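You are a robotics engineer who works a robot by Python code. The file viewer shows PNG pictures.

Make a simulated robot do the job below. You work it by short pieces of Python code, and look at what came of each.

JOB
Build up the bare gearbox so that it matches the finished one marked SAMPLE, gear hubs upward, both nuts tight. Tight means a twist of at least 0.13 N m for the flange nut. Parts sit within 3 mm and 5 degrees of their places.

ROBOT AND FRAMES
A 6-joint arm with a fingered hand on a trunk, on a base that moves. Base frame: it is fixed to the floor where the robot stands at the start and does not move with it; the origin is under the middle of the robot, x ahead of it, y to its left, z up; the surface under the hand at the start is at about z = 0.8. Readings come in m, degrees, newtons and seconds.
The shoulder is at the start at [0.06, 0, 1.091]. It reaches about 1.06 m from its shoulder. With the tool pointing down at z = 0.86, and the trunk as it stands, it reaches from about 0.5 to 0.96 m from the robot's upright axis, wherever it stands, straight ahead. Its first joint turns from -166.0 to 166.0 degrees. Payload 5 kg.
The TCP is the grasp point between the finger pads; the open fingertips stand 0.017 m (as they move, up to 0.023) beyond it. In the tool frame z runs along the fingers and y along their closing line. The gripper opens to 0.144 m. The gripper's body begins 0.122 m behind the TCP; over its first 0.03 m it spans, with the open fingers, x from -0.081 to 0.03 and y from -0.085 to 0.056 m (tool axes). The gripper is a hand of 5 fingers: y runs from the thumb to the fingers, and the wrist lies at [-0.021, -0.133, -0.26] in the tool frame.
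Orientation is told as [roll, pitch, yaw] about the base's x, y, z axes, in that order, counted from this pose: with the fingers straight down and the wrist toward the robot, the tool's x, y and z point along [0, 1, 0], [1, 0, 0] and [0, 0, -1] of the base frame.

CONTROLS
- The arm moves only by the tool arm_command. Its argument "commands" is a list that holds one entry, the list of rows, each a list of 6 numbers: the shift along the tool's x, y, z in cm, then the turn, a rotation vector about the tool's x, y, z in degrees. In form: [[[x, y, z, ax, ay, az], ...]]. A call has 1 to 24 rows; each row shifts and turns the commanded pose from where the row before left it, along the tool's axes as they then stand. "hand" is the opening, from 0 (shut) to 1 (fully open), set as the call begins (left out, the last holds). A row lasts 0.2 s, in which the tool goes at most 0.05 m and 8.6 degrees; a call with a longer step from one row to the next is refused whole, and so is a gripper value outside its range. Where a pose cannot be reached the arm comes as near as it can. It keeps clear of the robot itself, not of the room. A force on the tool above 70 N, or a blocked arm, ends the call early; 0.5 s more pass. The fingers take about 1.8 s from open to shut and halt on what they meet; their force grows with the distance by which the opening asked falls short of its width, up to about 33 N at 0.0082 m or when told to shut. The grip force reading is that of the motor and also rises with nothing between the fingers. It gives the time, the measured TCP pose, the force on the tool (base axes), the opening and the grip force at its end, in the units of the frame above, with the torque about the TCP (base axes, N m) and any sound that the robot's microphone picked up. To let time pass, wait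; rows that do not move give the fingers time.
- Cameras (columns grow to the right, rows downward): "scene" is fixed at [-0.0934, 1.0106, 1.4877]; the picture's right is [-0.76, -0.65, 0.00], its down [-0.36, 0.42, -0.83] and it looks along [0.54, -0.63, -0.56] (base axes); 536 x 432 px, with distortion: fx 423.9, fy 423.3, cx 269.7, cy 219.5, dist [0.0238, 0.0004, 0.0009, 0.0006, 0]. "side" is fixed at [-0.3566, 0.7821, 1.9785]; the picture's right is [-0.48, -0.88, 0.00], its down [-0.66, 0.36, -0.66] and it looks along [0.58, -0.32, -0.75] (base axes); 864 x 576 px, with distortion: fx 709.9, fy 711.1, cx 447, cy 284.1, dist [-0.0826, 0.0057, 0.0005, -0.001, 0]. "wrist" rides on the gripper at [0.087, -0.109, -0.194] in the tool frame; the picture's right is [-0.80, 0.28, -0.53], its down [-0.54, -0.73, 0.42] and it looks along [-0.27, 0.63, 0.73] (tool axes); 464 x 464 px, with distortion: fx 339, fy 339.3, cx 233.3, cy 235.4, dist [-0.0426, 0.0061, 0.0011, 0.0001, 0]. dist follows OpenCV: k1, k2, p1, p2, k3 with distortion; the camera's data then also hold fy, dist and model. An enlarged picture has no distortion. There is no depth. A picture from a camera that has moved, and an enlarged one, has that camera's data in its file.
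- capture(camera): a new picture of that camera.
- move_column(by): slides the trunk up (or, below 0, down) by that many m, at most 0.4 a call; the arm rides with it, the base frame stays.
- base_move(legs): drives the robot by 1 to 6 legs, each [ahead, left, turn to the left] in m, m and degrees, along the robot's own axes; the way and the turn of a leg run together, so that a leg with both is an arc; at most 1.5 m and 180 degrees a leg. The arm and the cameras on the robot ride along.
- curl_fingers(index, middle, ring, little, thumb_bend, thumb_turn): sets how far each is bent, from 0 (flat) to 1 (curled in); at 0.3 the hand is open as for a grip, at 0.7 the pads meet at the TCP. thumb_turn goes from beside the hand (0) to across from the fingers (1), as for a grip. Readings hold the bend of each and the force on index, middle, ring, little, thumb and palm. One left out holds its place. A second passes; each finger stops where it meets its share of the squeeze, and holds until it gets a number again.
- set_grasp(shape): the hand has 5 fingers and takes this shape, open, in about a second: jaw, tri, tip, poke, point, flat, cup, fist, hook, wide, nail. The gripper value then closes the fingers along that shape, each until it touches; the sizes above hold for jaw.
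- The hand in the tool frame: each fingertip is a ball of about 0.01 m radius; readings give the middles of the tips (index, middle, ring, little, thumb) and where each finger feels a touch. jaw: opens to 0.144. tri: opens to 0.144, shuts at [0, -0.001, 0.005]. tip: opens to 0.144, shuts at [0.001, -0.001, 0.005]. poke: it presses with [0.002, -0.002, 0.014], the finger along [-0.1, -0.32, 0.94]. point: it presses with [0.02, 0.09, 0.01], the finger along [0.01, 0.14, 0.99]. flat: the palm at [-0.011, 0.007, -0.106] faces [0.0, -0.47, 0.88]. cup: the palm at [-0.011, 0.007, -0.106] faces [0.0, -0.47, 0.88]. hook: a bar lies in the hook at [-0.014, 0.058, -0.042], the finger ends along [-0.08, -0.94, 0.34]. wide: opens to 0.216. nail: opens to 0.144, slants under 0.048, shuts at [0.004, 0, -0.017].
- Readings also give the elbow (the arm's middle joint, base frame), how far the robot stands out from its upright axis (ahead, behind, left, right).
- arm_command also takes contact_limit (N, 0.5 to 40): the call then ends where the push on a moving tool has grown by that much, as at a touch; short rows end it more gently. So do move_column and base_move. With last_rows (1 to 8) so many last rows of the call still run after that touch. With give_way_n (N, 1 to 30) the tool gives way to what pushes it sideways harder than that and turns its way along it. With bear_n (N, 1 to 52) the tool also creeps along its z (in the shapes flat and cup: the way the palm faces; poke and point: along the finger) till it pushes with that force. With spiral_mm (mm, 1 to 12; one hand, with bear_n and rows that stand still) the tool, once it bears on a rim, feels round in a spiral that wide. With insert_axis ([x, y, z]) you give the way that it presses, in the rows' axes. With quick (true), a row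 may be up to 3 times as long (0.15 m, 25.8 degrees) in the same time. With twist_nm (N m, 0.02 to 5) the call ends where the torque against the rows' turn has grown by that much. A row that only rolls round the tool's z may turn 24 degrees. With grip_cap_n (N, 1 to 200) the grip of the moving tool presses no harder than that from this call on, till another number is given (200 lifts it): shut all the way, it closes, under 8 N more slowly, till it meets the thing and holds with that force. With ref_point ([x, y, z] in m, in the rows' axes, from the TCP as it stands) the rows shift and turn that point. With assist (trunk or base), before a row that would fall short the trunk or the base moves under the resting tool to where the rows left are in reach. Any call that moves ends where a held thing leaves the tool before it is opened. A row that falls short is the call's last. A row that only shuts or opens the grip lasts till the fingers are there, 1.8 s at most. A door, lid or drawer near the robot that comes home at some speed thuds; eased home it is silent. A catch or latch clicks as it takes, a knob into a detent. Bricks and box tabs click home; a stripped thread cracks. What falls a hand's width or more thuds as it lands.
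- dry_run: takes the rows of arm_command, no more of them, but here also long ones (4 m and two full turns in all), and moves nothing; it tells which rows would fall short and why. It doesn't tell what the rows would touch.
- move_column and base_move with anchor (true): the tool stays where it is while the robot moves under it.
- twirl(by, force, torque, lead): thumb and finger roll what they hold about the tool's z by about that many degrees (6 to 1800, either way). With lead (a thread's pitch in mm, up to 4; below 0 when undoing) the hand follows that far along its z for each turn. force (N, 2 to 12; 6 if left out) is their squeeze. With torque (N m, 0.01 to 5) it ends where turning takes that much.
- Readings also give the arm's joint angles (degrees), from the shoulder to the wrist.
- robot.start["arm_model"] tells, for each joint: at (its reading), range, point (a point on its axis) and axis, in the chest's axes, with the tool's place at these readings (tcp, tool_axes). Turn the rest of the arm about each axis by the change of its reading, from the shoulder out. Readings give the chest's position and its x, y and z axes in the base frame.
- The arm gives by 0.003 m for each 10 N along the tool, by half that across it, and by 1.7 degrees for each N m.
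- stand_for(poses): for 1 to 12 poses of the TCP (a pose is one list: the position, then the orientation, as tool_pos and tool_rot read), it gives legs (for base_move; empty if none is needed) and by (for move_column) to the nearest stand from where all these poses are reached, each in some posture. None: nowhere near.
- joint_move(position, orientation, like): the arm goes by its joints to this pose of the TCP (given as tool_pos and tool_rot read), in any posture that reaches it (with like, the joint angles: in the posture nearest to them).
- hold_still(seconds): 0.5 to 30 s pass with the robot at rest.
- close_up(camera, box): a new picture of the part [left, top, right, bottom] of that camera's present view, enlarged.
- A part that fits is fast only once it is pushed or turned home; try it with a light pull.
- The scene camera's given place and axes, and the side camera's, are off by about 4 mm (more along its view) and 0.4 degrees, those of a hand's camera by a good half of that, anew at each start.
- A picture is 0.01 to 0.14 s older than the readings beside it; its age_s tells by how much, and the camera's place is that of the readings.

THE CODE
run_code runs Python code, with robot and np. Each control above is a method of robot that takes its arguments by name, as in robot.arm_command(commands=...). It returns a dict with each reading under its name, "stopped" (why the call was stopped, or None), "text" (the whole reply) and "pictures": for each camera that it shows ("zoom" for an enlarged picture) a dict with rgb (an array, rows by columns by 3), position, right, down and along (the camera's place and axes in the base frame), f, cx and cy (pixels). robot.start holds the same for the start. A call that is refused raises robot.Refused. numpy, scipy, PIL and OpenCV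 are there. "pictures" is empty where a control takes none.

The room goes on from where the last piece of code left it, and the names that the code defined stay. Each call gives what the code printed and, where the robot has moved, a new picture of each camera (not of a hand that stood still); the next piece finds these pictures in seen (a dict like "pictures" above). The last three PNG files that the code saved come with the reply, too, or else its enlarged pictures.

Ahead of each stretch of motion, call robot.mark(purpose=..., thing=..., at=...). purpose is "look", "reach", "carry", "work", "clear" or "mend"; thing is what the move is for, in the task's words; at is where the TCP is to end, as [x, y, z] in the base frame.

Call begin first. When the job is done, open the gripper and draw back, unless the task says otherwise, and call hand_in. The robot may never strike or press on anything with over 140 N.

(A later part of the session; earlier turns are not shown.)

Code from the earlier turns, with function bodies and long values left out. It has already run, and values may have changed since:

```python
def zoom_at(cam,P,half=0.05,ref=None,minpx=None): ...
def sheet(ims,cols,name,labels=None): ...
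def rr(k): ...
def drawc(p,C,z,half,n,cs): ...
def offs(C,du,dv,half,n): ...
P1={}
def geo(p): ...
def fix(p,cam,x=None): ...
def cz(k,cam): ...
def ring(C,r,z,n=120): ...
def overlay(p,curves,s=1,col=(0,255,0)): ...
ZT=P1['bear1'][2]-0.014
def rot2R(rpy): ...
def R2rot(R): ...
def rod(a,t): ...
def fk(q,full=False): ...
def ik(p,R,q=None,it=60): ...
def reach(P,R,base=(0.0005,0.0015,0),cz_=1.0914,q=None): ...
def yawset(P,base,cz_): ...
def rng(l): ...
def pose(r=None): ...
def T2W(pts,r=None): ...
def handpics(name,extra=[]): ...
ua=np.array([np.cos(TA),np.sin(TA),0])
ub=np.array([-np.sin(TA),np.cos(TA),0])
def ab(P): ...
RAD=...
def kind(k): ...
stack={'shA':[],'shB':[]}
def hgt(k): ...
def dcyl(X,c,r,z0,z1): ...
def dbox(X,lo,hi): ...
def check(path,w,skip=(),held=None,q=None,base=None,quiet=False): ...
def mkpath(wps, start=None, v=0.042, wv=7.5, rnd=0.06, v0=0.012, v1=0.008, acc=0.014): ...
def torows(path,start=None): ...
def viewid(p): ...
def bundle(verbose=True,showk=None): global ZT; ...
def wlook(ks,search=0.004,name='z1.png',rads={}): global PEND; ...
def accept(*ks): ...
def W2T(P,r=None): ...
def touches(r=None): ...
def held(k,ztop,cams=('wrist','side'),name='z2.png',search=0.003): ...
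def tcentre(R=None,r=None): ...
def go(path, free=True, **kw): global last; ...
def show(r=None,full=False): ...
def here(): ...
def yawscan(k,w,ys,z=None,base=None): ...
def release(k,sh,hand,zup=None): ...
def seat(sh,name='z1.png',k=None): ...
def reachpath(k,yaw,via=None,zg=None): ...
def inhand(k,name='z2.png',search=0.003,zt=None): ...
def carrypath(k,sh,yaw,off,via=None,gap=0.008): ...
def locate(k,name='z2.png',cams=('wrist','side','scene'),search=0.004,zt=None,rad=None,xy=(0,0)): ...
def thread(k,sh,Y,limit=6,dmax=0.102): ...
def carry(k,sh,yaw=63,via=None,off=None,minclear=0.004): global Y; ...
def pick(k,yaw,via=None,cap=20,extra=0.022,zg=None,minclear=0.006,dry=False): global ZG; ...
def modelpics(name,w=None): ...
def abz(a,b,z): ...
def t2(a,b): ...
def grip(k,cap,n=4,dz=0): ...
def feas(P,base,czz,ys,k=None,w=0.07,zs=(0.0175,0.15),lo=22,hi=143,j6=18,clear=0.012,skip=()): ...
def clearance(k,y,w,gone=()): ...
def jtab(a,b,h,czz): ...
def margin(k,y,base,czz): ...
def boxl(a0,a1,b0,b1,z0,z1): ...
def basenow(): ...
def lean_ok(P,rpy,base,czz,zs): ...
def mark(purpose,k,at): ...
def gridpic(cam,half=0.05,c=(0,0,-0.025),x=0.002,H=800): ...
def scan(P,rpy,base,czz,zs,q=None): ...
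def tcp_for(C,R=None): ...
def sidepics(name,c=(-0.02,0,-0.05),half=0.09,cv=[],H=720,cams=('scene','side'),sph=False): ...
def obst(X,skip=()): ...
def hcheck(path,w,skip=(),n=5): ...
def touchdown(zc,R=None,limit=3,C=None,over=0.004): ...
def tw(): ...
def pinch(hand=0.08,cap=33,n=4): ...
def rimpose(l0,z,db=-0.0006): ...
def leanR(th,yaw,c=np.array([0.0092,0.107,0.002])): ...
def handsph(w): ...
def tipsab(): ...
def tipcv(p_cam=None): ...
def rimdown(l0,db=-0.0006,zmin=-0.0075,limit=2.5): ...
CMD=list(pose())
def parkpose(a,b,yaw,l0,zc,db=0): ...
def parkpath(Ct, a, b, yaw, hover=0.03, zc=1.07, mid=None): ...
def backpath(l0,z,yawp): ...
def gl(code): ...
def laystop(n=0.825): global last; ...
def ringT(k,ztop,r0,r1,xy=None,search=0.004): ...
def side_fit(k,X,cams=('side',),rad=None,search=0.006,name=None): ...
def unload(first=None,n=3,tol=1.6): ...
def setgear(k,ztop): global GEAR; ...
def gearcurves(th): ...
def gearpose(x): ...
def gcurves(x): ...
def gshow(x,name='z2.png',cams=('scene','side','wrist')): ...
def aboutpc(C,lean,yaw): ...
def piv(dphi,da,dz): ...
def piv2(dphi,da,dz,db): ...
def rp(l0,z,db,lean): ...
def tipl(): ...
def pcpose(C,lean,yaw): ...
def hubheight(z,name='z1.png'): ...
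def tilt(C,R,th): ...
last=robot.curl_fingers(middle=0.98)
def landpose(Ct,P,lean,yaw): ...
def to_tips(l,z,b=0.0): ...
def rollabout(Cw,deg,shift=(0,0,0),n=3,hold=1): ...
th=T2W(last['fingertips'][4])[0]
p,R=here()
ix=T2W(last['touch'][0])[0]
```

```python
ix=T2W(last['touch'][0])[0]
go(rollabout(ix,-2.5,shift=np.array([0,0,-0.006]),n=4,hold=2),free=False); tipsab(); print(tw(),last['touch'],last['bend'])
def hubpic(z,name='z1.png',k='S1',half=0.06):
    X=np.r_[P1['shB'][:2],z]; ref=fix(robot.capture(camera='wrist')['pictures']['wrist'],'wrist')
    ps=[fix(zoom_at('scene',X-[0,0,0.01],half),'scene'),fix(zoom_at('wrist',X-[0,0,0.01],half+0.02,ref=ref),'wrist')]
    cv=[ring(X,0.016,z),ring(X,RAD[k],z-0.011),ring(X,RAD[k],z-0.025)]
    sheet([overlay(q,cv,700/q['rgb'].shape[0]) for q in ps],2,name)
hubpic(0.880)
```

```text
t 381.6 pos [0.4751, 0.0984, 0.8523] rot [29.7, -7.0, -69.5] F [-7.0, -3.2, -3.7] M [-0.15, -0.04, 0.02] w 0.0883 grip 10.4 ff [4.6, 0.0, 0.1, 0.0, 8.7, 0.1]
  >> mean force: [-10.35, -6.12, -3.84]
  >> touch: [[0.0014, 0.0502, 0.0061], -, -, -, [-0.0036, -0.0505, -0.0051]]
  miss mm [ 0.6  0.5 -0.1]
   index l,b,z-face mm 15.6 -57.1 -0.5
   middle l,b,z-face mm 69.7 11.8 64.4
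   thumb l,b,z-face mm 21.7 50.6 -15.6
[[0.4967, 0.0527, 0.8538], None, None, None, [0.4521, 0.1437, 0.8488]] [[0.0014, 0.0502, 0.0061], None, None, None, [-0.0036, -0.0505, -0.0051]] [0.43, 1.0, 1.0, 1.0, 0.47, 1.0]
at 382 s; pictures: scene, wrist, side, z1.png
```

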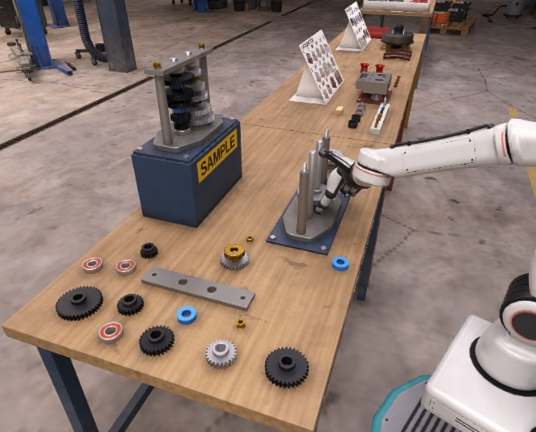

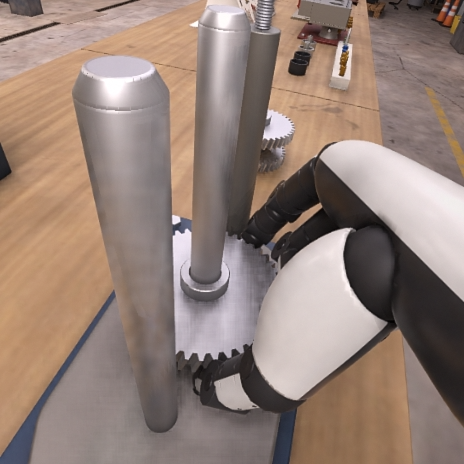

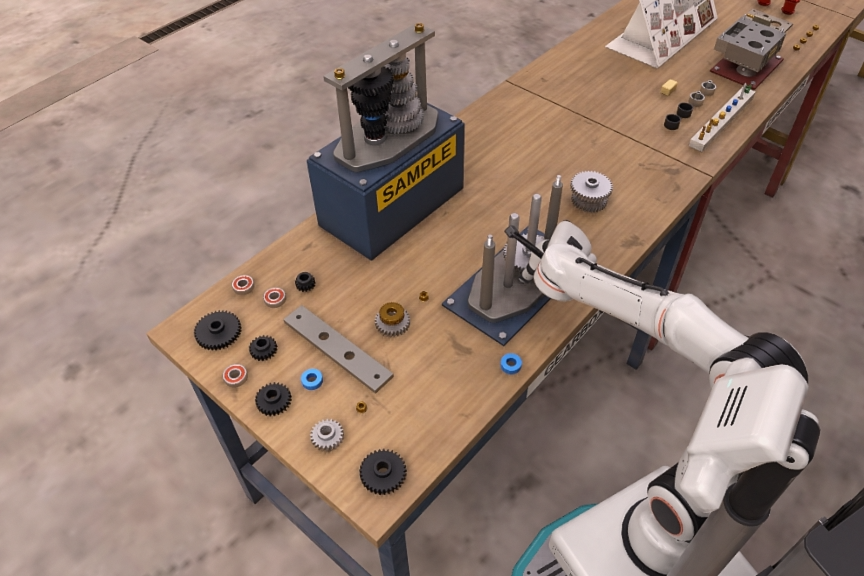

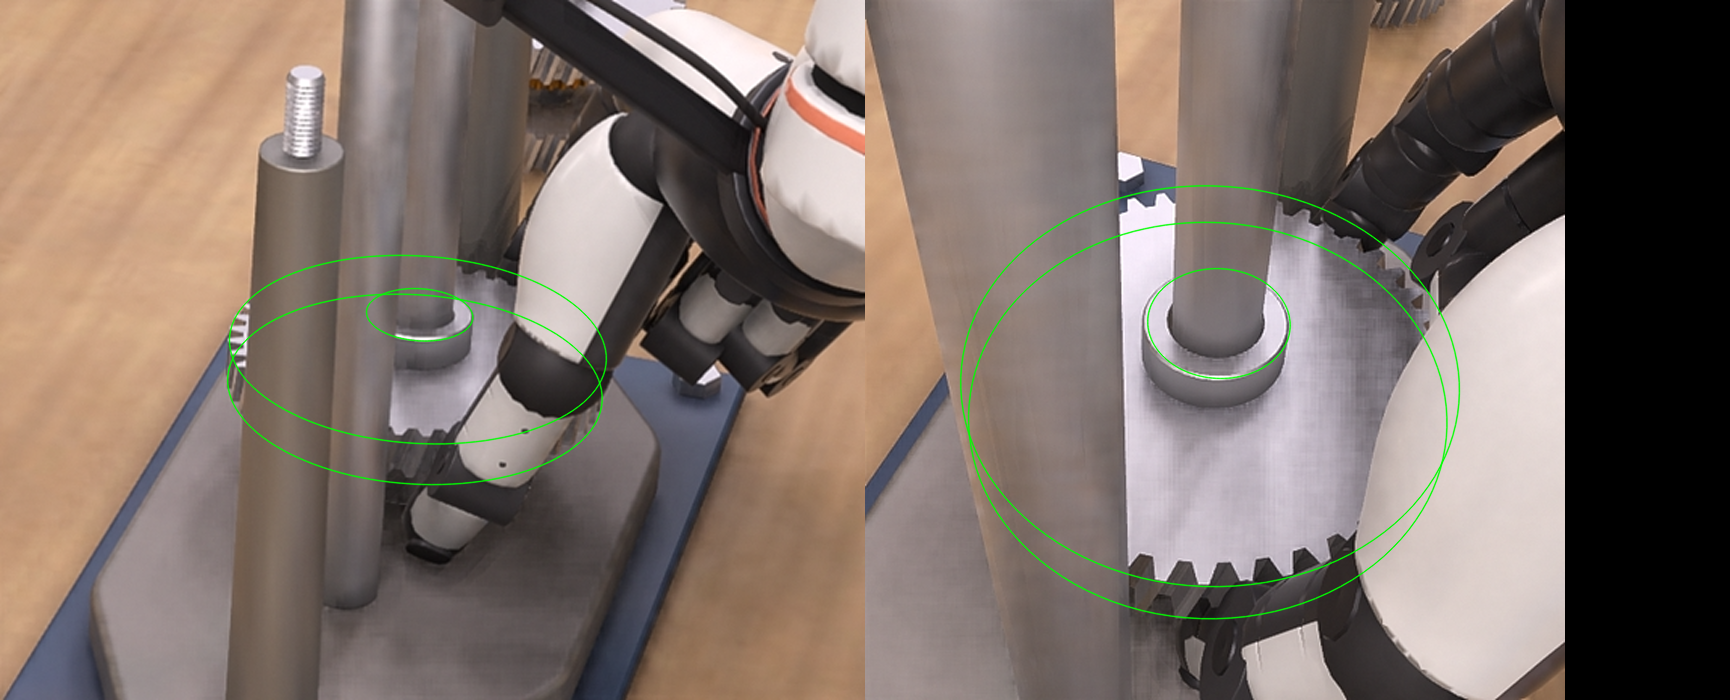

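```python
th=T2W(last['touch'][4])[0]
go(rollabout(th,7.3,shift=np.array([0,0,0.004]),n=6,hold=2),free=False); tipsab(); print(tw(),last['touch'],last['bend'])
hubpic(0.880)
```

```text
t 383.7 pos [0.4757, 0.0981, 0.849] rot [29.5, -0.3, -69.2] F [-5.7, -1.8, -8.2] M [-0.3, -0.15, 0.05] w 0.0895 grip 27.0 ff [7.0, 0.0, 0.1, 0.1, 10.9, 0.0]
  >> mean force: [-5.56, -0.98, -7.55]
  >> touch: [[0.004, 0.0495, -0.0008], -, -, -, [-0.0023, -0.0497, -0.01]]
  miss mm [ 1.2  0.2 -1. ]
   index l,b,z-face mm 13.8 -55.1 -10.0
   middle l,b,z-face mm 68.9 2.9 61.4
   thumb l,b,z-face mm 22.6 52.6 -12.7
[[0.4962, 0.0529, 0.8519], None, None, None, [0.4516, 0.1421, 0.8563]] [[0.004, 0.0495, -0.0008], None, None, None, [-0.0023, -0.0497, -0.01]] [0.44, 1.0, 1.0, 1.0, 0.46, 1.0]
at 384 s; pictures: scene, wrist, side, z1.png
```

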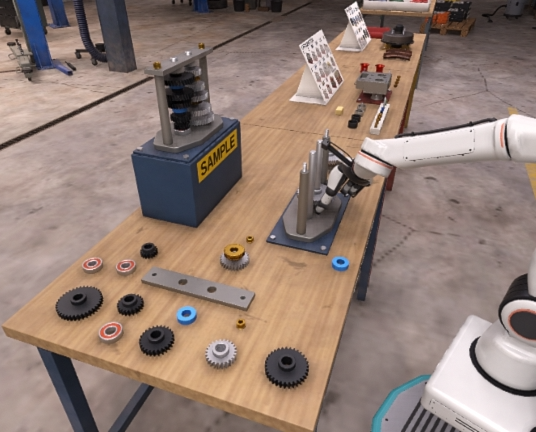

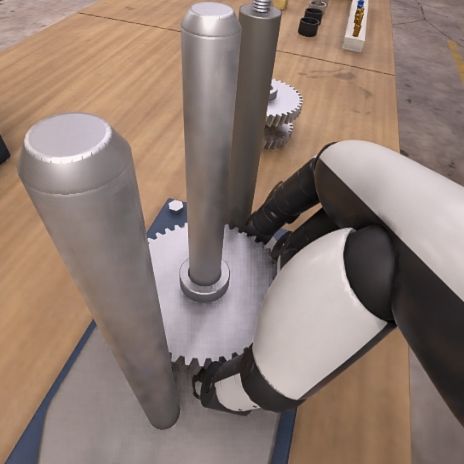

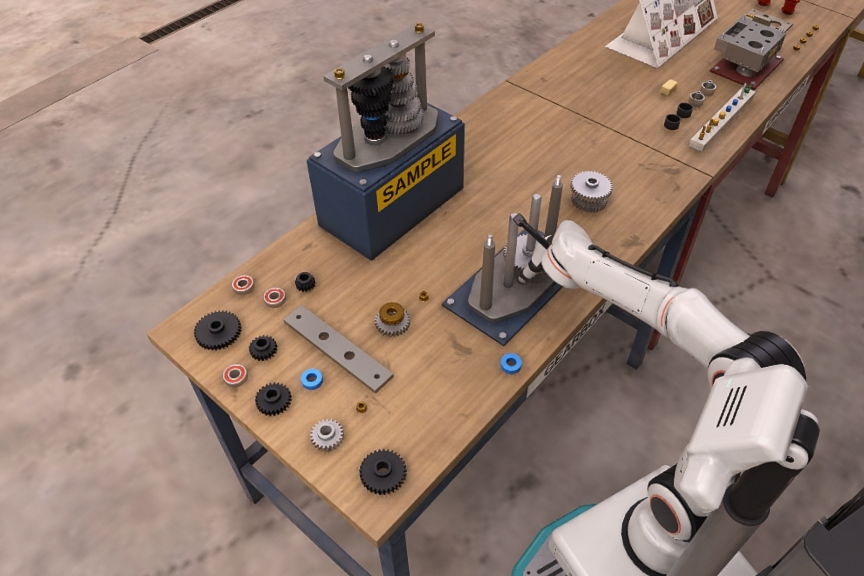

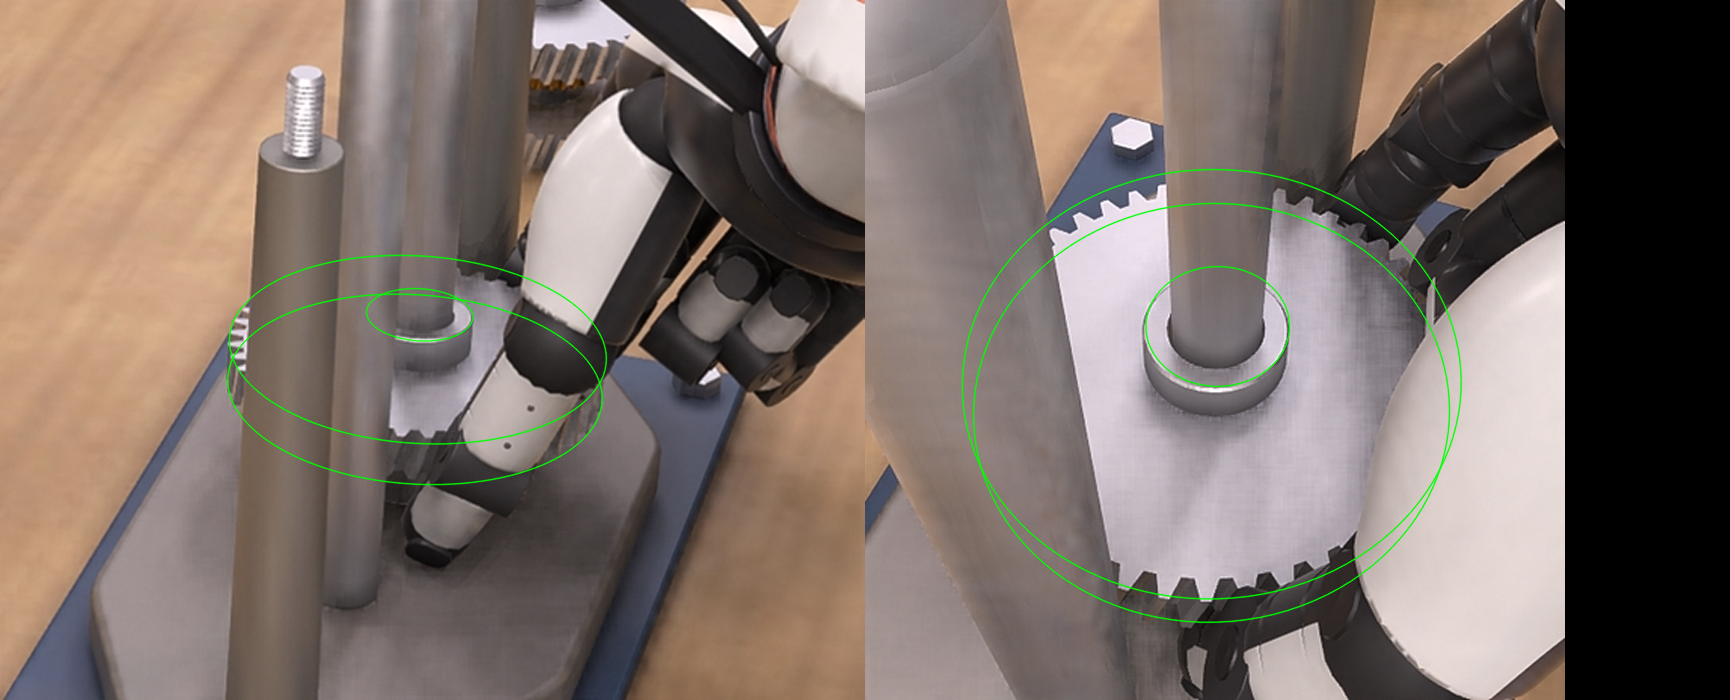

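```python
def nudge(Cw,roll=0,yaw=0,lean=0,shift=(0,0,0),n=4,hold=1):
    p,R=here(); out=[]
    for t in np.arange(1,n+1)/n:
        Q=rod(np.array([0,0,1.]),np.radians(yaw*t))@rod(ua,np.radians(roll*t))@rod(-ub,np.radians(lean*t)); out.append((Cw+Q@(p-Cw)+t*np.array(shift),Q@R))
    return out+[out[-1]]*hold
def cradle():
    F=np.array(last.get('mean force') or last['ft_force']); M=np.array(last['moment'])
    print('  Fa,Fb,Fz',round(F@ua,1),round(F@ub,1),F[2],'Ma',round(M@ua,2),'bend',last['bend'])
    for n,i in (('index',0),('middle',1),('ring',2),('thumb',4)):
        c=T2W(last['fingertips'][i])[0]; t=last['touch'][i] if last.get('touch') else None
        s='' if n=='middle' or n=='ring' else 'tip l,b,z %.1f %.1f %.4f'%(-(c-P1['shB'])@ua*1000,(c-P1['shB'])@ub*1000,c[2])
        if t is not None:
            w=T2W(t)[0]; s+=' | touch l,b,z %.1f %.1f %.4f r %.1f depth %.1f'%(-(w-P1['shB'])@ua*1000,(w-P1['shB'])@ub*1000,w[2],np.linalg.norm((w-P1['shB'])[:2])*1000,(w[2]-c[2])*1000)+' tool '+str(t)+str(last['fingertips'][i])
        if s: print('  ',n,s)
cradle()
th=T2W(last['touch'][4])[0]
go(nudge(th,roll=2.5,yaw=-1.5,shift=np.array([0,0,0.008])+0.009*ua,n=5,hold=2),free=False); cradle()
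```

```text
Fa,Fb,Fz -5.5 1.0 -7.55 Ma -0.33 bend [0.44, 1.0, 1.0, 1.0, 0.46, 1.0]
   index tip l,b,z 13.8 -55.1 0.8441 | touch l,b,z 13.7 -49.7 0.8519 r 51.6 depth 7.8 tool [0.004, 0.0495, -0.0008][0.0001, 0.0549, 0.006]
   thumb tip l,b,z 22.6 52.6 0.8414 | touch l,b,z 24.1 49.5 0.8563 r 55.0 depth 14.9 tool [-0.0023, -0.0497, -0.01][-0.0083, -0.0529, 0.0037]
t 385.5 pos [0.4793, 0.0999, 0.8493] rot [29.3, 1.8, -70.9] F [-14.4, -4.0, -13.0] M [-0.47, -0.39, 0.09] w 0.0881 grip 13.0 ff [10.4, 0.0, 0.0, 0.0, 17.6, 0.0]
  >> mean force: [-14.78, -3.75, -13.1]
  >> touch: [[0.0016, 0.0504, -0.0036], -, -, -, [-0.007, -0.0495, -0.0092]]
  miss mm [-2.3 -0.8 -6.5]
  Fa,Fb,Fz -15.2 1.7 -13.1 Ma -0.58 bend [0.45, 1.0, 1.0, 1.0, 0.46, 1.0]
   index tip l,b,z 12.2 -55.3 0.8410 | touch l,b,z 14.7 -50.3 0.8516 r 52.4 depth 10.6 tool [0.0016, 0.0504, -0.0036][-0.0012, 0.0557, 0.0068]
   thumb tip l,b,z 21.7 54.0 0.8421 | touch l,b,z 22.3 49.8 0.8554 r 54.6 depth 13.4 tool [-0.007, -0.0495, -0.0092][-0.0132, -0.0533, 0.0028]
at 386 s; pictures: scene, wrist, side
```

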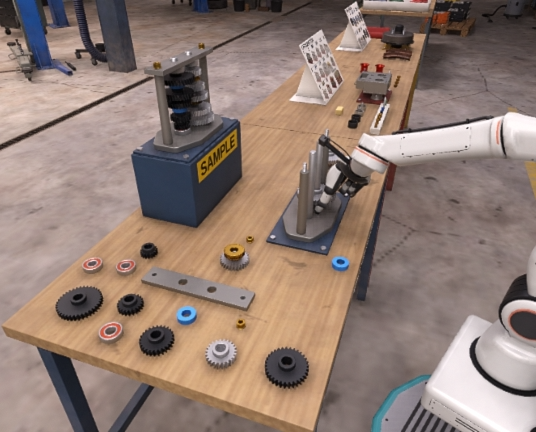

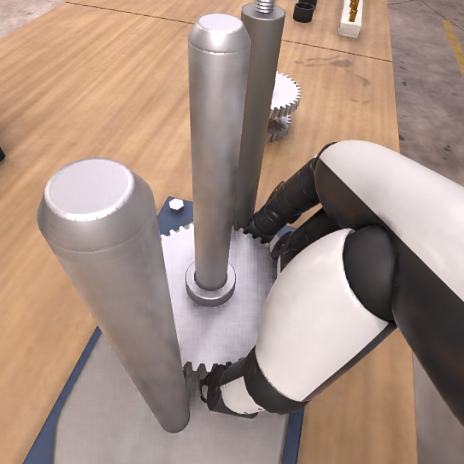

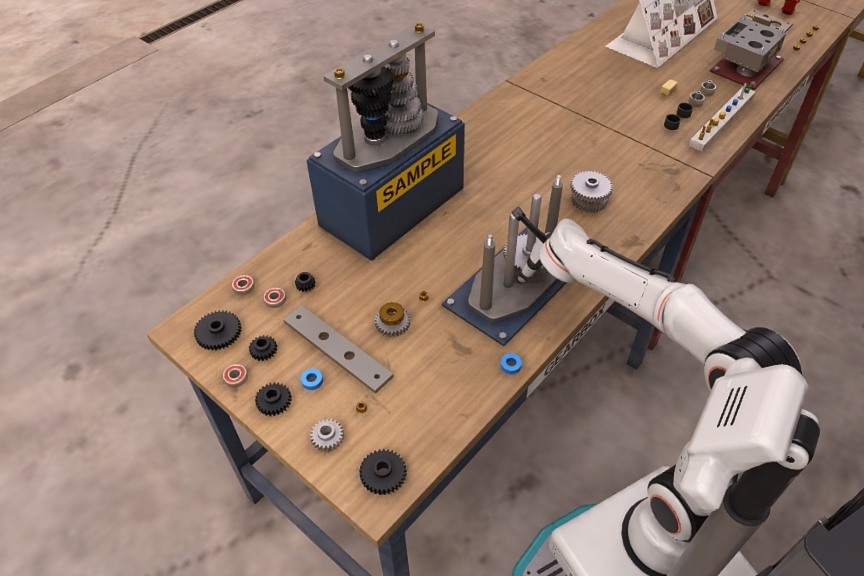

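```python
th=T2W(last['touch'][4])[0]
path=nudge(th,roll=-2.0,shift=np.array([0,0,0.006]),n=2,hold=0)
p1,R1=path[-1]; e=p1+[0,0,0.134]
mark('mend','S1',e)
path+=mkpath([(e,R2rot(R1))],start=(p1,R1),v=0.012,v0=0.005,v1=0.003,acc=0.003)
go(path+[path[-1]]*2,free=False); cradle()
```

```text
t 389.6 pos [0.4805, 0.0988, 0.9921] rot [29.6, 0.8, -70.9] F [-14.6, -2.1, -15.4] M [-0.16, -0.19, 0.09] w 0.0879 grip 21.5 ff [20.5, 0.0, 0.0, 0.0, 26.2, 0.0]
  >> mean force: [-13.84, -0.83, -14.44]
  >> touch: [[0.0022, 0.05, -0.0018], -, -, -, [-0.0058, -0.0504, -0.0081]]
  miss mm [ 1.1 -0.9  1.1]
  Fa,Fb,Fz -13.2 4.1 -14.44 Ma -0.22 bend [0.45, 1.0, 1.0, 1.0, 0.45, 1.0]
   index tip l,b,z 11.5 -54.1 0.9865 | touch l,b,z 12.5 -51.3 0.9941 r 52.8 depth 7.5 tool [0.0022, 0.05, -0.0018][-0.0005, 0.0529, 0.0053]
   thumb tip l,b,z 19.8 53.3 0.9841 | touch l,b,z 20.0 49.3 0.9970 r 53.2 depth 12.9 tool [-0.0058, -0.0504, -0.0081][-0.0121, -0.0542, 0.0032]
at 390 s; pictures: scene, wrist, side
```

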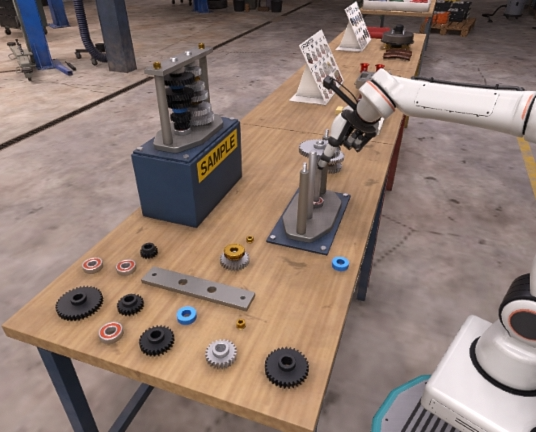

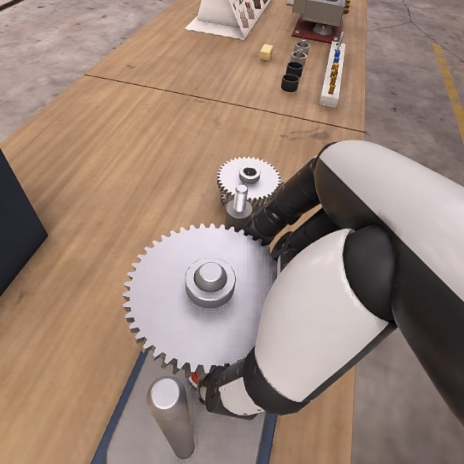

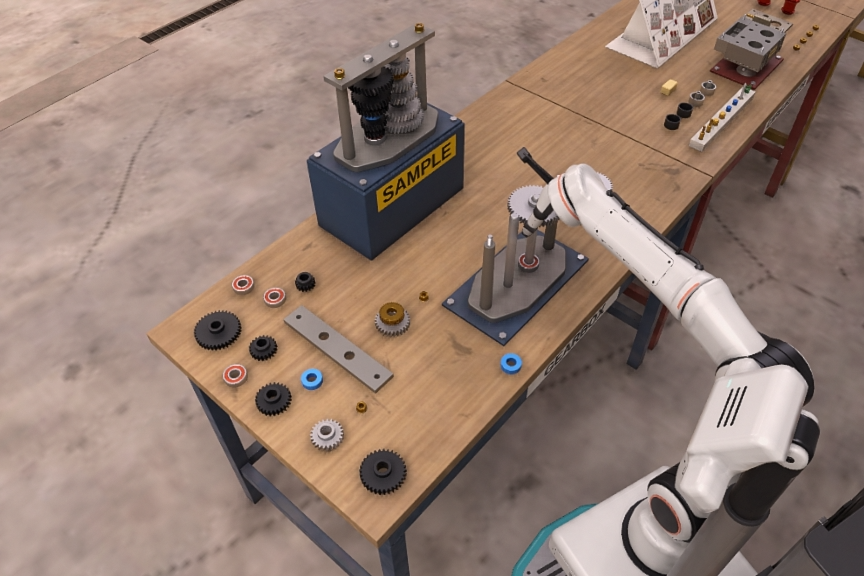

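```python
p,R=here()
go(nudge(p,shift=-0.0075*ua+0.0022*ub+np.array([0,0,-0.001]),n=3,hold=2),free=False); cradle()
last=robot.curl_fingers(middle=0.955); show(); cradle()
```

```text
t 391.1 pos [0.4764, 0.099, 0.9914] rot [29.7, 0.6, -70.9] F [-3.3, -0.5, -12.4] M [-0.09, -0.06, 0.01] w 0.0894 grip 19.7 ff [15.5, 0.0, 0.0, 0.0, 16.5, 0.0]
  >> mean force: [-2.62, -0.62, -13.27]
  >> touch: [[0.0042, 0.0494, -0.0007], -, -, -, [-0.0031, -0.0504, -0.0074]]
  miss mm [ 4.8 -0.1  1.4]
  Fa,Fb,Fz -2.7 0.3 -13.27 Ma -0.11 bend [0.45, 1.0, 1.0, 1.0, 0.46, 1.0]
   index tip l,b,z 14.5 -54.2 0.9864 | touch l,b,z 14.0 -49.1 0.9936 r 51.1 depth 7.1 tool [0.0042, 0.0494, -0.0007][0.0004, 0.0546, 0.0053]
   thumb tip l,b,z 19.2 55.1 0.9847 | touch l,b,z 21.1 50.9 0.9968 r 55.1 depth 12.1 tool [-0.0031, -0.0504, -0.0074][-0.0076, -0.0546, 0.004]
t 392.0 pos [0.4764, 0.0991, 0.9914] rot [29.7, 0.7, -70.9] F [-2.9, -1.0, -13.0] M [-0.13, -0.04, 0.03] w 0.0932 grip 17.8 ff [17.2, 0.0, 0.0, 0.1, 18.2, 0.1]
  >> mean force: [-2.52, -0.39, -12.83]
  >> touch: [[0.0028, 0.0497, -0.002], -, -, -, [-0.0035, -0.05, -0.0065]]
  Fa,Fb,Fz -2.5 0.5 -12.83 Ma -0.14 bend [0.45, 0.98, 1.0, 1.0, 0.46, 1.0]
   index tip l,b,z 14.5 -54.1 0.9863 | touch l,b,z 15.9 -49.3 0.9939 r 51.8 depth 7.6 tool [0.0028, 0.0497, -0.002][0.0004, 0.0546, 0.0053]
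   thumb tip l,b,z 19.9 53.4 0.9837 | touch l,b,z 20.9 50.6 0.9959 r 54.7 depth 12.2 tool [-0.0035, -0.05, -0.0065][-0.0087, -0.0527, 0.0046]
at 392 s; pictures: scene, wrist, side
```

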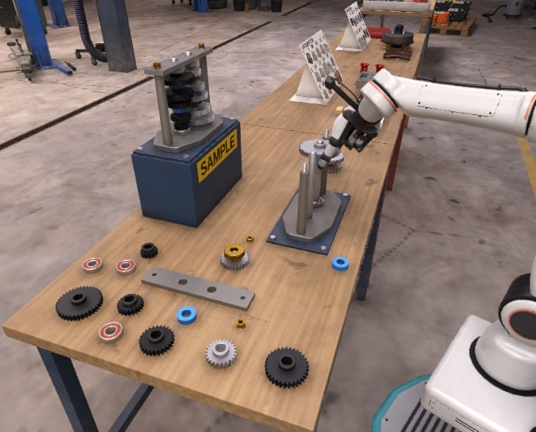

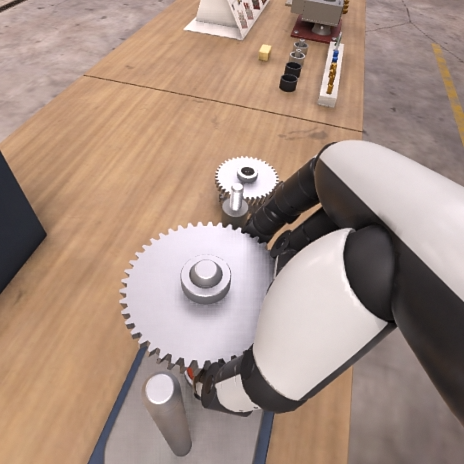

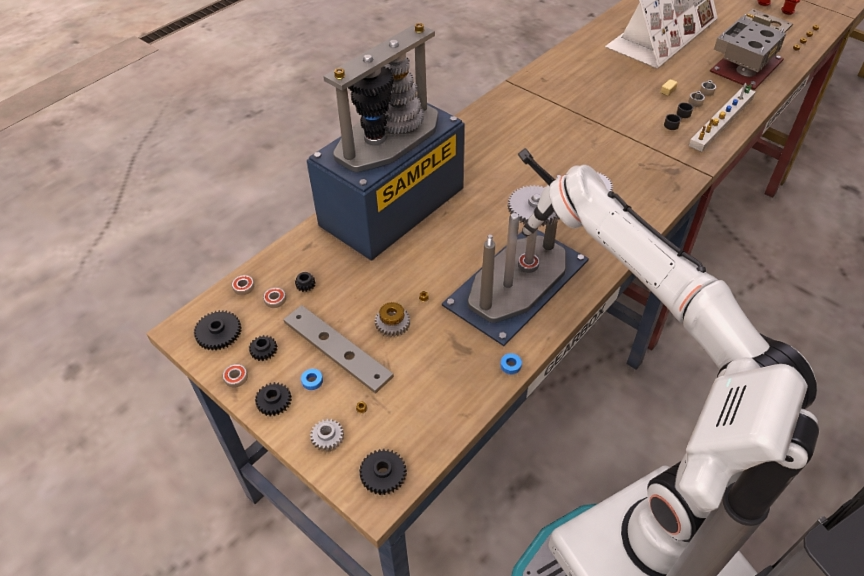

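```python
for i in range(3):
    last=robot.curl_fingers(middle=0.95); print(last['bend'],last['finger forces'],last['fingertips'][1])
    if last['touch'][1] is not None or last['bend'][1]<=0.952: break
show(); cradle()
```

```text
[0.45, 0.95, 1.0, 1.0, 0.46, 1.0] [17.1, 0.0, 0.0, 0.0, 18.3, 0.1] [-0.013, -0.0161, -0.0703]
t 392.9 pos [0.4764, 0.0991, 0.9915] rot [29.7, 0.7, -70.9] F [-2.9, 0.2, -13.9] M [-0.1, -0.05, -0.04] w 0.0932 grip 17.6 ff [17.1, 0.0, 0.0, 0.0, 18.3, 0.1]
  >> mean force: [-2.58, -0.78, -12.8]
  >> touch: [[0.0027, 0.0499, -0.0018], -, -, -, [-0.0035, -0.0503, -0.007]]
  Fa,Fb,Fz -2.7 0.2 -12.8 Ma -0.11 bend [0.45, 0.95, 1.0, 1.0, 0.46, 1.0]
   index tip l,b,z 14.5 -54.1 0.9864 | touch l,b,z 15.8 -49.5 0.9938 r 52.0 depth 7.4 tool [0.0027, 0.0499, -0.0018][0.0004, 0.0546, 0.0053]
   thumb tip l,b,z 19.9 53.4 0.9838 | touch l,b,z 21.2 50.9 0.9965 r 55.1 depth 12.6 tool [-0.0035, -0.0503, -0.007][-0.0087, -0.0527, 0.0046]
at 393 s; pictures: scene, wrist, side
```

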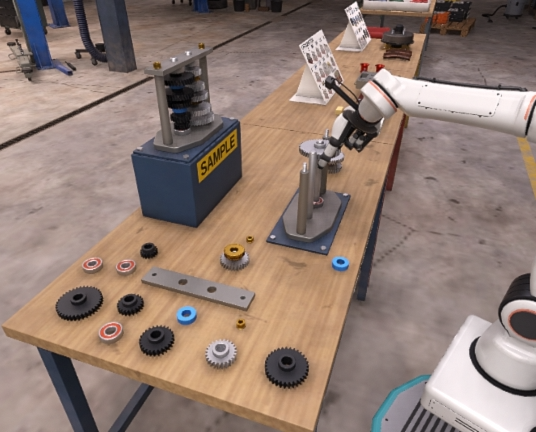

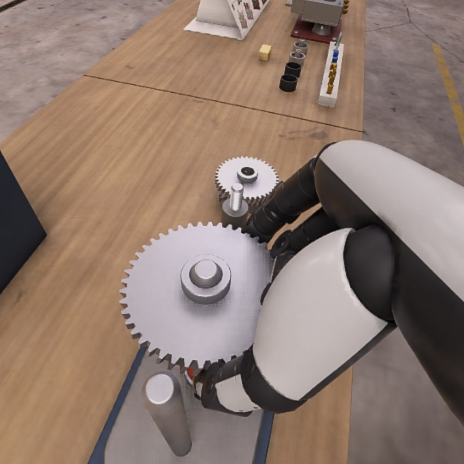

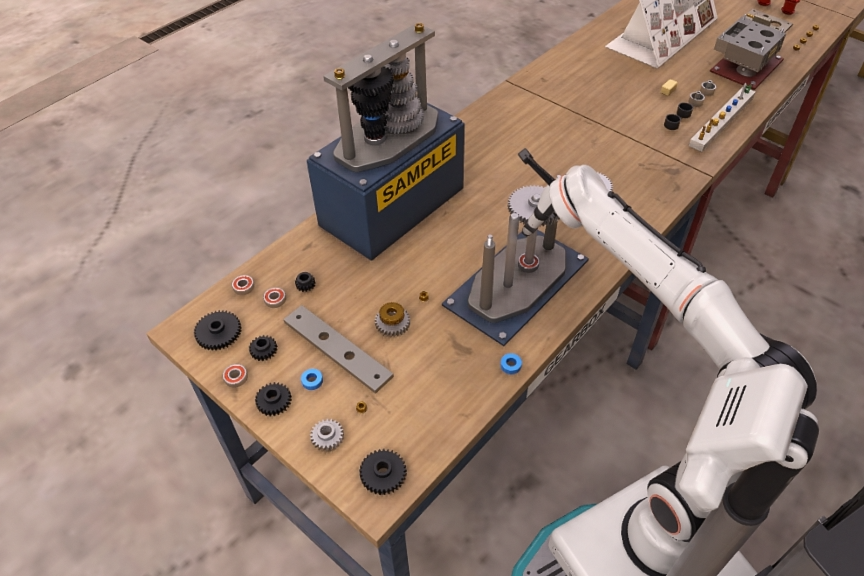

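```python
for n in (0.936,0.936,0.926,0.926):
    last=robot.curl_fingers(middle=n); print(n,last['bend'],last['finger forces'],last['fingertips'][1])
    if last['touch'][1] is not None: break
show(); cradle()
```

```text
0.936 [0.45, 0.93, 1.0, 1.0, 0.46, 1.0] [17.1, 0.1, 0.0, 0.0, 18.1, 0.1] [-0.0133, -0.018, -0.0646]
0.936 [0.45, 0.93, 1.0, 1.0, 0.46, 1.0] [17.1, 0.1, 0.0, 0.0, 18.1, 0.1] [-0.0133, -0.018, -0.0646]
0.926 [0.45, 0.92, 1.0, 1.0, 0.46, 1.0] [18.3, 4.9, 0.0, 0.0, 18.4, 0.0] [-0.0131, -0.0191, -0.0626]
t 395.8 pos [0.4768, 0.0989, 0.9964] rot [29.7, 0.7, -70.9] F [-0.7, -0.7, -10.2] M [-0.03, 0.11, 0.04] w 0.0932 grip 21.2 ff [18.3, 4.9, 0.0, 0.0, 18.4, 0.0]
  >> mean force: [-2.24, -0.04, -12.32]
  >> touch: [[0.0035, 0.0503, -0.0009], [-0.019, -0.0045, -0.032], -, -, [-0.0022, -0.0499, -0.007]]
  Fa,Fb,Fz -2.1 0.8 -12.32 Ma 0.01 bend [0.45, 0.92, 1.0, 1.0, 0.46, 1.0]
   index tip l,b,z 14.1 -54.5 0.9913 | touch l,b,z 14.4 -50.2 0.9983 r 52.3 depth 7.0 tool [0.0035, 0.0503, -0.0009][0.0004, 0.0546, 0.0053]
   middle  | touch l,b,z 47.9 5.3 1.0148 r 48.2 depth -29.7 tool [-0.019, -0.0045, -0.032][-0.0131, -0.0191, -0.0626]
   thumb tip l,b,z 19.6 53.1 0.9887 | touch l,b,z 19.8 50.1 1.0020 r 53.9 depth 13.3 tool [-0.0022, -0.0499, -0.007][-0.0087, -0.0527, 0.0046]
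at 396 s; pictures: scene, wrist, side
```

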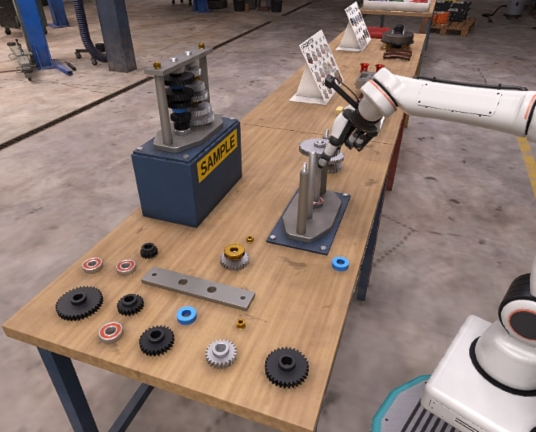

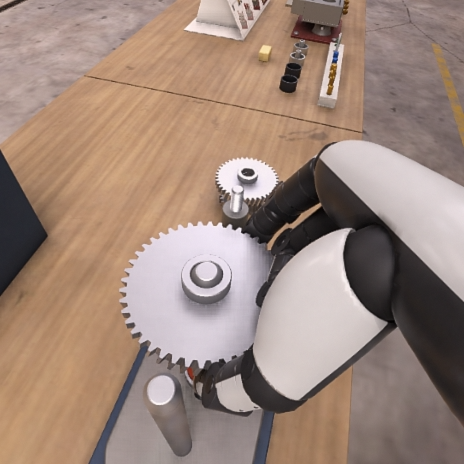

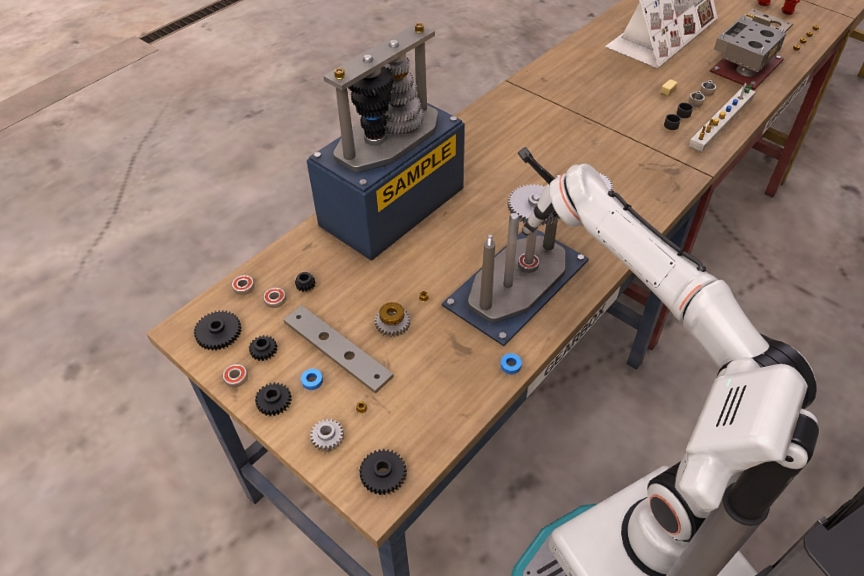

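```python
setgear('S1',1.0001+0.025)
p,R=here(); print(p); p=pose()[0]; CMD[0]=p
mark('mend','S1',p+[0,0,0.06])
Cb=np.r_[P1['shB'][:2],1.0001]
path=[(p+np.array([0,0,d]),R) for d in (0.003,0.007,0.011,0.015,0.018,0.021)]
for d,th_ in ((0.023,1.5),(0.0245,3.5),(0.025,5),(0.025,5),(0.025,5)):
    Q=rod(-ub,np.radians(th_)); path.append((Cb+Q@(p-Cb)+[0,0,d],Q@R))
print(R2rot(path[-1][1]))
go(path,free=False); cradle()
```

```text
[0.4764 0.099  0.9914]
[ 34.69868727   0.72843703 -70.8420157 ]
t 398.1 pos [0.4777, 0.0987, 1.0198] rot [34.5, 1.2, -70.8] F [0.2, 0.0, -10.0] M [-0.09, 0.17, 0.0] w 0.093 grip 20.3 ff [17.4, 5.2, 0.1, 0.0, 17.8, 0.0]
  >> mean force: [-0.51, -0.19, -9.66]
  >> touch: [[0.0029, 0.0501, -0.0008], [-0.0192, -0.0046, -0.0322], -, -, [-0.0034, -0.0498, -0.0067]]
  miss mm [ 0.5 -0.3 -0.2]
  Fa,Fb,Fz -0.5 0.0 -9.66 Ma -0.02 bend [0.45, 0.92, 1.0, 1.0, 0.46, 1.0]
   index tip l,b,z 12.9 -54.9 1.0145 | touch l,b,z 14.2 -50.5 1.0211 r 52.5 depth 6.5 tool [0.0029, 0.0501, -0.0008][0.0004, 0.0546, 0.0053]
   middle  | touch l,b,z 48.9 4.7 1.0356 r 49.1 depth -28.5 tool [-0.0192, -0.0046, -0.0322][-0.0132, -0.0202, -0.0623]
   thumb tip l,b,z 18.2 52.6 1.0122 | touch l,b,z 20.3 49.5 1.0244 r 53.5 depth 12.3 tool [-0.0034, -0.0498, -0.0067][-0.0087, -0.0527, 0.0046]
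at 398 s; pictures: scene, wrist, side
```

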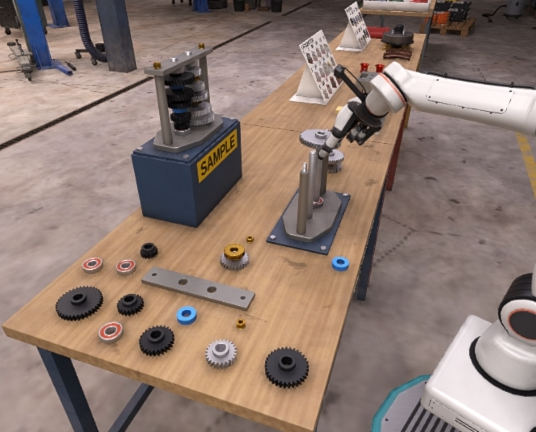

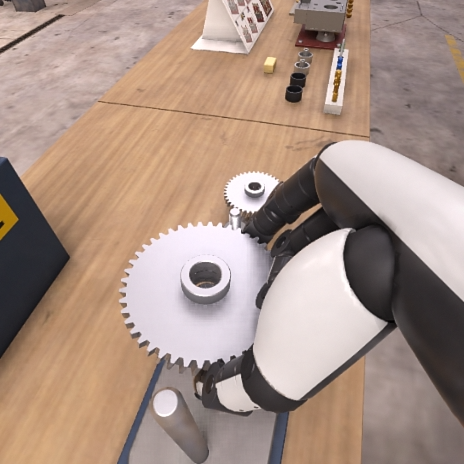

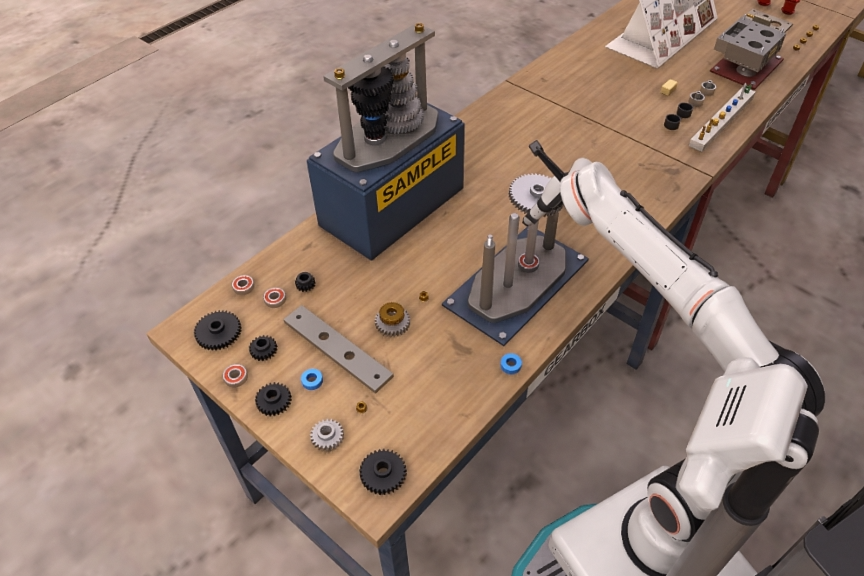

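```python
B1=side_fit('brass1',np.array([0.5107,0.4329,ZT+0.039]),cams=('side','scene'),name='z1.png')
B1=np.array(B1).mean(0); print(B1)
top,up,u,v=gearpose([0,0,0,0,0]); Ct=top-0.025*up; print(Ct,up)
p,R=here()
for yw in (-70,-60,-50):
    Rp=rot2R([29.7,-0.8,yw]); e=B1-Rp@Ct
    wps=[(p+[0,0,0.012],[36,0.7,-70.9]),(p+[0,0,0.062],[45,0.7,-70.9]),(np.r_[e[:2]-0.07*ub[:2]-0.03*ua[:2],1.085],[45,0,0.3*-70.9+0.7*yw]),(e+[0,0,0.10],[41,-0.4,yw]),(e+[0,0,0.02],[31,-0.8,yw])]
    path=mkpath(wps,start=here(),v=0.026,wv=4,rnd=[0.005,0.025,0.07,0.05],v0=0.003,v1=0.004,acc=0.004)
    print(yw,e.round(4),len(path)); check(path[5:]+[(e,Rp)],0.09,skip=('S1','S4','brass1','on_S1'))
    print(robot.dry_run(commands=[torows(path[::2]+[(e,Rp)],tuple(CMD))[:24]])['text'][:200])
```

```text
side brass1 [0.5105 0.4317 0.8391] [-0.2 -1.2  0. ]
scene brass1 [0.5105 0.4314 0.8391] [-0.2 -1.5  0. ]
[0.51046797 0.43153485 0.83909981]
[ 0.01545989 -0.00032128  0.00456279] [ 0.49542169 -0.012217   -0.86856669]
-70 [0.4959 0.4258 0.8354] 27
rows 23 ik err 0.0000 max dq [4. 2. 0. 2. 4. 3. 4.] q end [-39.  18.   0.  94. -73.  77. 119.] 
  nearest [('table', (0.0211, 22, 10)), ('nut2', (0.0232, 22, 0)), ('plate', (0.0364, 22, 10)), ('shB', (0.0401, 1, 0))]
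every row is in reach
fingertips at the last pose, as now bent (base frame): [[0.518, 0.376, 0.835], [0.45, 0.432, 0.887], [0.421, 0.407, 0.902], [0.404, 0.401, 0.9], [0.473, 0.474, 0.831]]
-60 [0.4971 0.4234 0.8354] 27
rows 23 ik err 0.0000 max dq [4. 2. 0. 2. 3. 2. 3.] q end [-36.  13.   0. 100. -70.  65. 116.] 
  nearest [('table', (0.0211, 22, 10)), ('nut2', (0.0217, 22, 0)), ('postL', (0.0345, 9, 15)), ('plate', (0.0391, 22, 10))]
every row is in reach
fingertips at the last pose, as now bent (base frame): [[0.527, 0.378, 0.835], [0.45, 0.421, 0.887], [0.427, 0.391, 0.902], [0.41, 0.383, 0.9], [0.466, 0.467, 0.831]]
-50 [0.4987 0.4212 0.8354] 27
rows 23 ik err 0.0000 max dq [3. 2. 0. 2. 2. 2. 3.] q end [-33.  10.   0. 105. -66.  52. 111.] 
  nearest [('table', (0.0211, 22, 10)), ('nut2', (0.0237, 22, 0)), ('postL', (0.024, 12, 21)), ('shB', (0.0403, 1, 0))]
every row is in reach
fingertips at the last pose, as now bent (base frame): [[0.537, 0.382, 0.835], [0.453, 0.411, 0.886], [0.435, 0.377, 0.902], [0.42, 0.366, 0.9], [0.46, 0.459, 0.831]]
at 398 s; pictures: scene, wrist, side, z1.png
```

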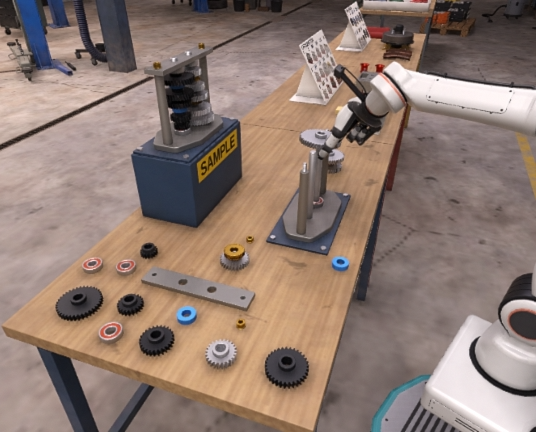

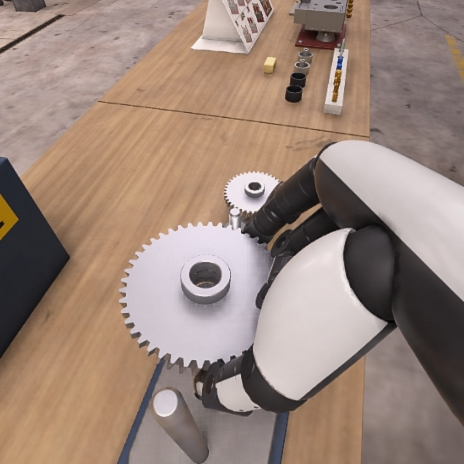

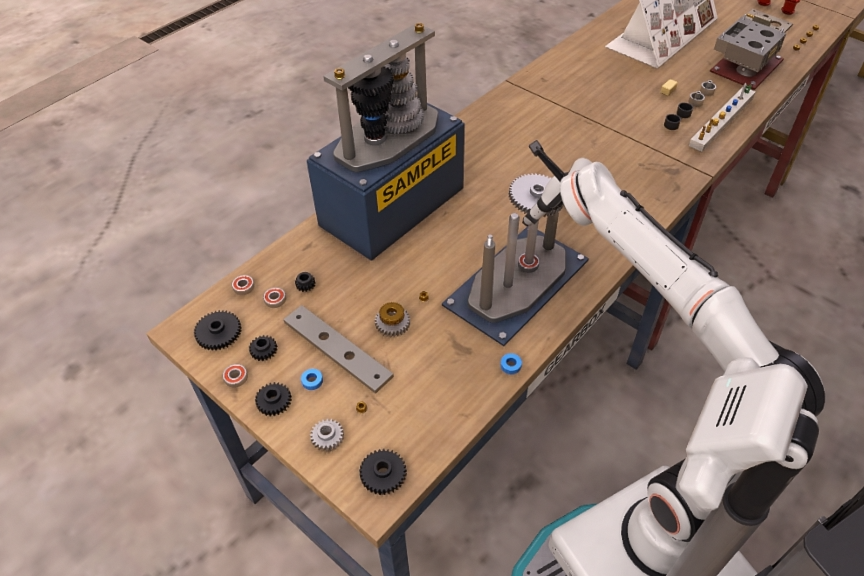

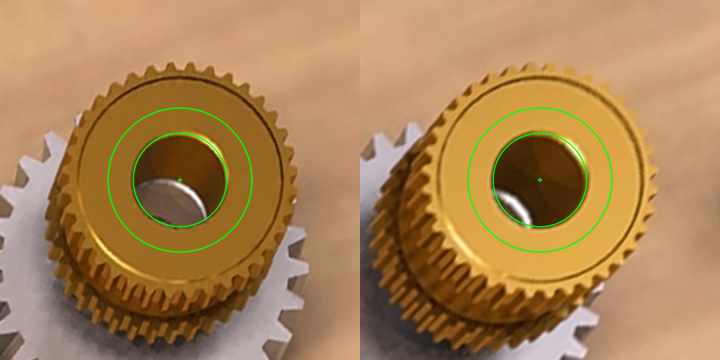

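```python
yw=-68; p,R=here(); Rp=rot2R([29.7,-0.8,yw]); e=B1-Rp@Ct
wps=[(p+[0,0,0.012],[36,0.7,-70.9]),(p+[0,0,0.062],[44,0.7,-70.9]),(np.r_[e[:2]-0.06*ub[:2]-0.02*ua[:2],1.085],[44,0,-69]),(e+[0,0,0.10],[41,-0.4,yw]),(e+[0,0,0.02],[31,-0.8,yw])]
path=mkpath(wps,start=here(),v=0.032,wv=4.5,rnd=[0.005,0.03,0.08,0.05],v0=0.004,v1=0.005,acc=0.0045)
print(len(path)); check(path[5:]+[(e,Rp)],0.09,skip=('S1','S4','brass1','on_S1'))
assert len(path)<=24
mark('mend','S1',e); go(path); stack['shB']=['bear4']; print(last['touch'])
cv=gcurves([0,0,0,0,0])+[ring(B1,0.026,B1[2]),ring(B1,RAD['S4'],ZT+0.014)]
ps=[fix(zoom_at(c,B1+[0,0,0.015],0.07),c) for c in ('side','scene')]
sheet([overlay(q,cv,560/q['rgb'].shape[0]) for q in ps],2,'z1.png')
```

```text
24
rows 20 ik err 0.0000 max dq [4. 2. 0. 2. 4. 3. 4.] q end [-38.  17.   0.  96. -72.  74. 118.] 
  nearest [('table', (0.0211, 19, 10)), ('nut2', (0.0226, 19, 0)), ('plate', (0.0368, 19, 10)), ('shB', (0.0399, 1, 0))]
t 404.0 pos [0.4961, 0.4258, 0.8606] rot [31.1, -0.6, -68.1] F [-0.4, 1.5, -9.2] M [-0.06, 0.17, 0.0] w 0.0928 grip 20.6 ff [17.1, 5.3, 0.0, 0.1, 17.7, 0.1]
  >> touch: [[0.0029, 0.0505, -0.0016], [-0.0196, -0.0046, -0.0317], -, -, [-0.0033, -0.0486, -0.0083]]
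  miss mm [0.  0.5 5.2]
[[0.0029, 0.0505, -0.0016], [-0.0196, -0.0046, -0.0317], None, None, [-0.0033, -0.0486, -0.0083]]
at 404 s; pictures: scene, wrist, side, z1.png
```

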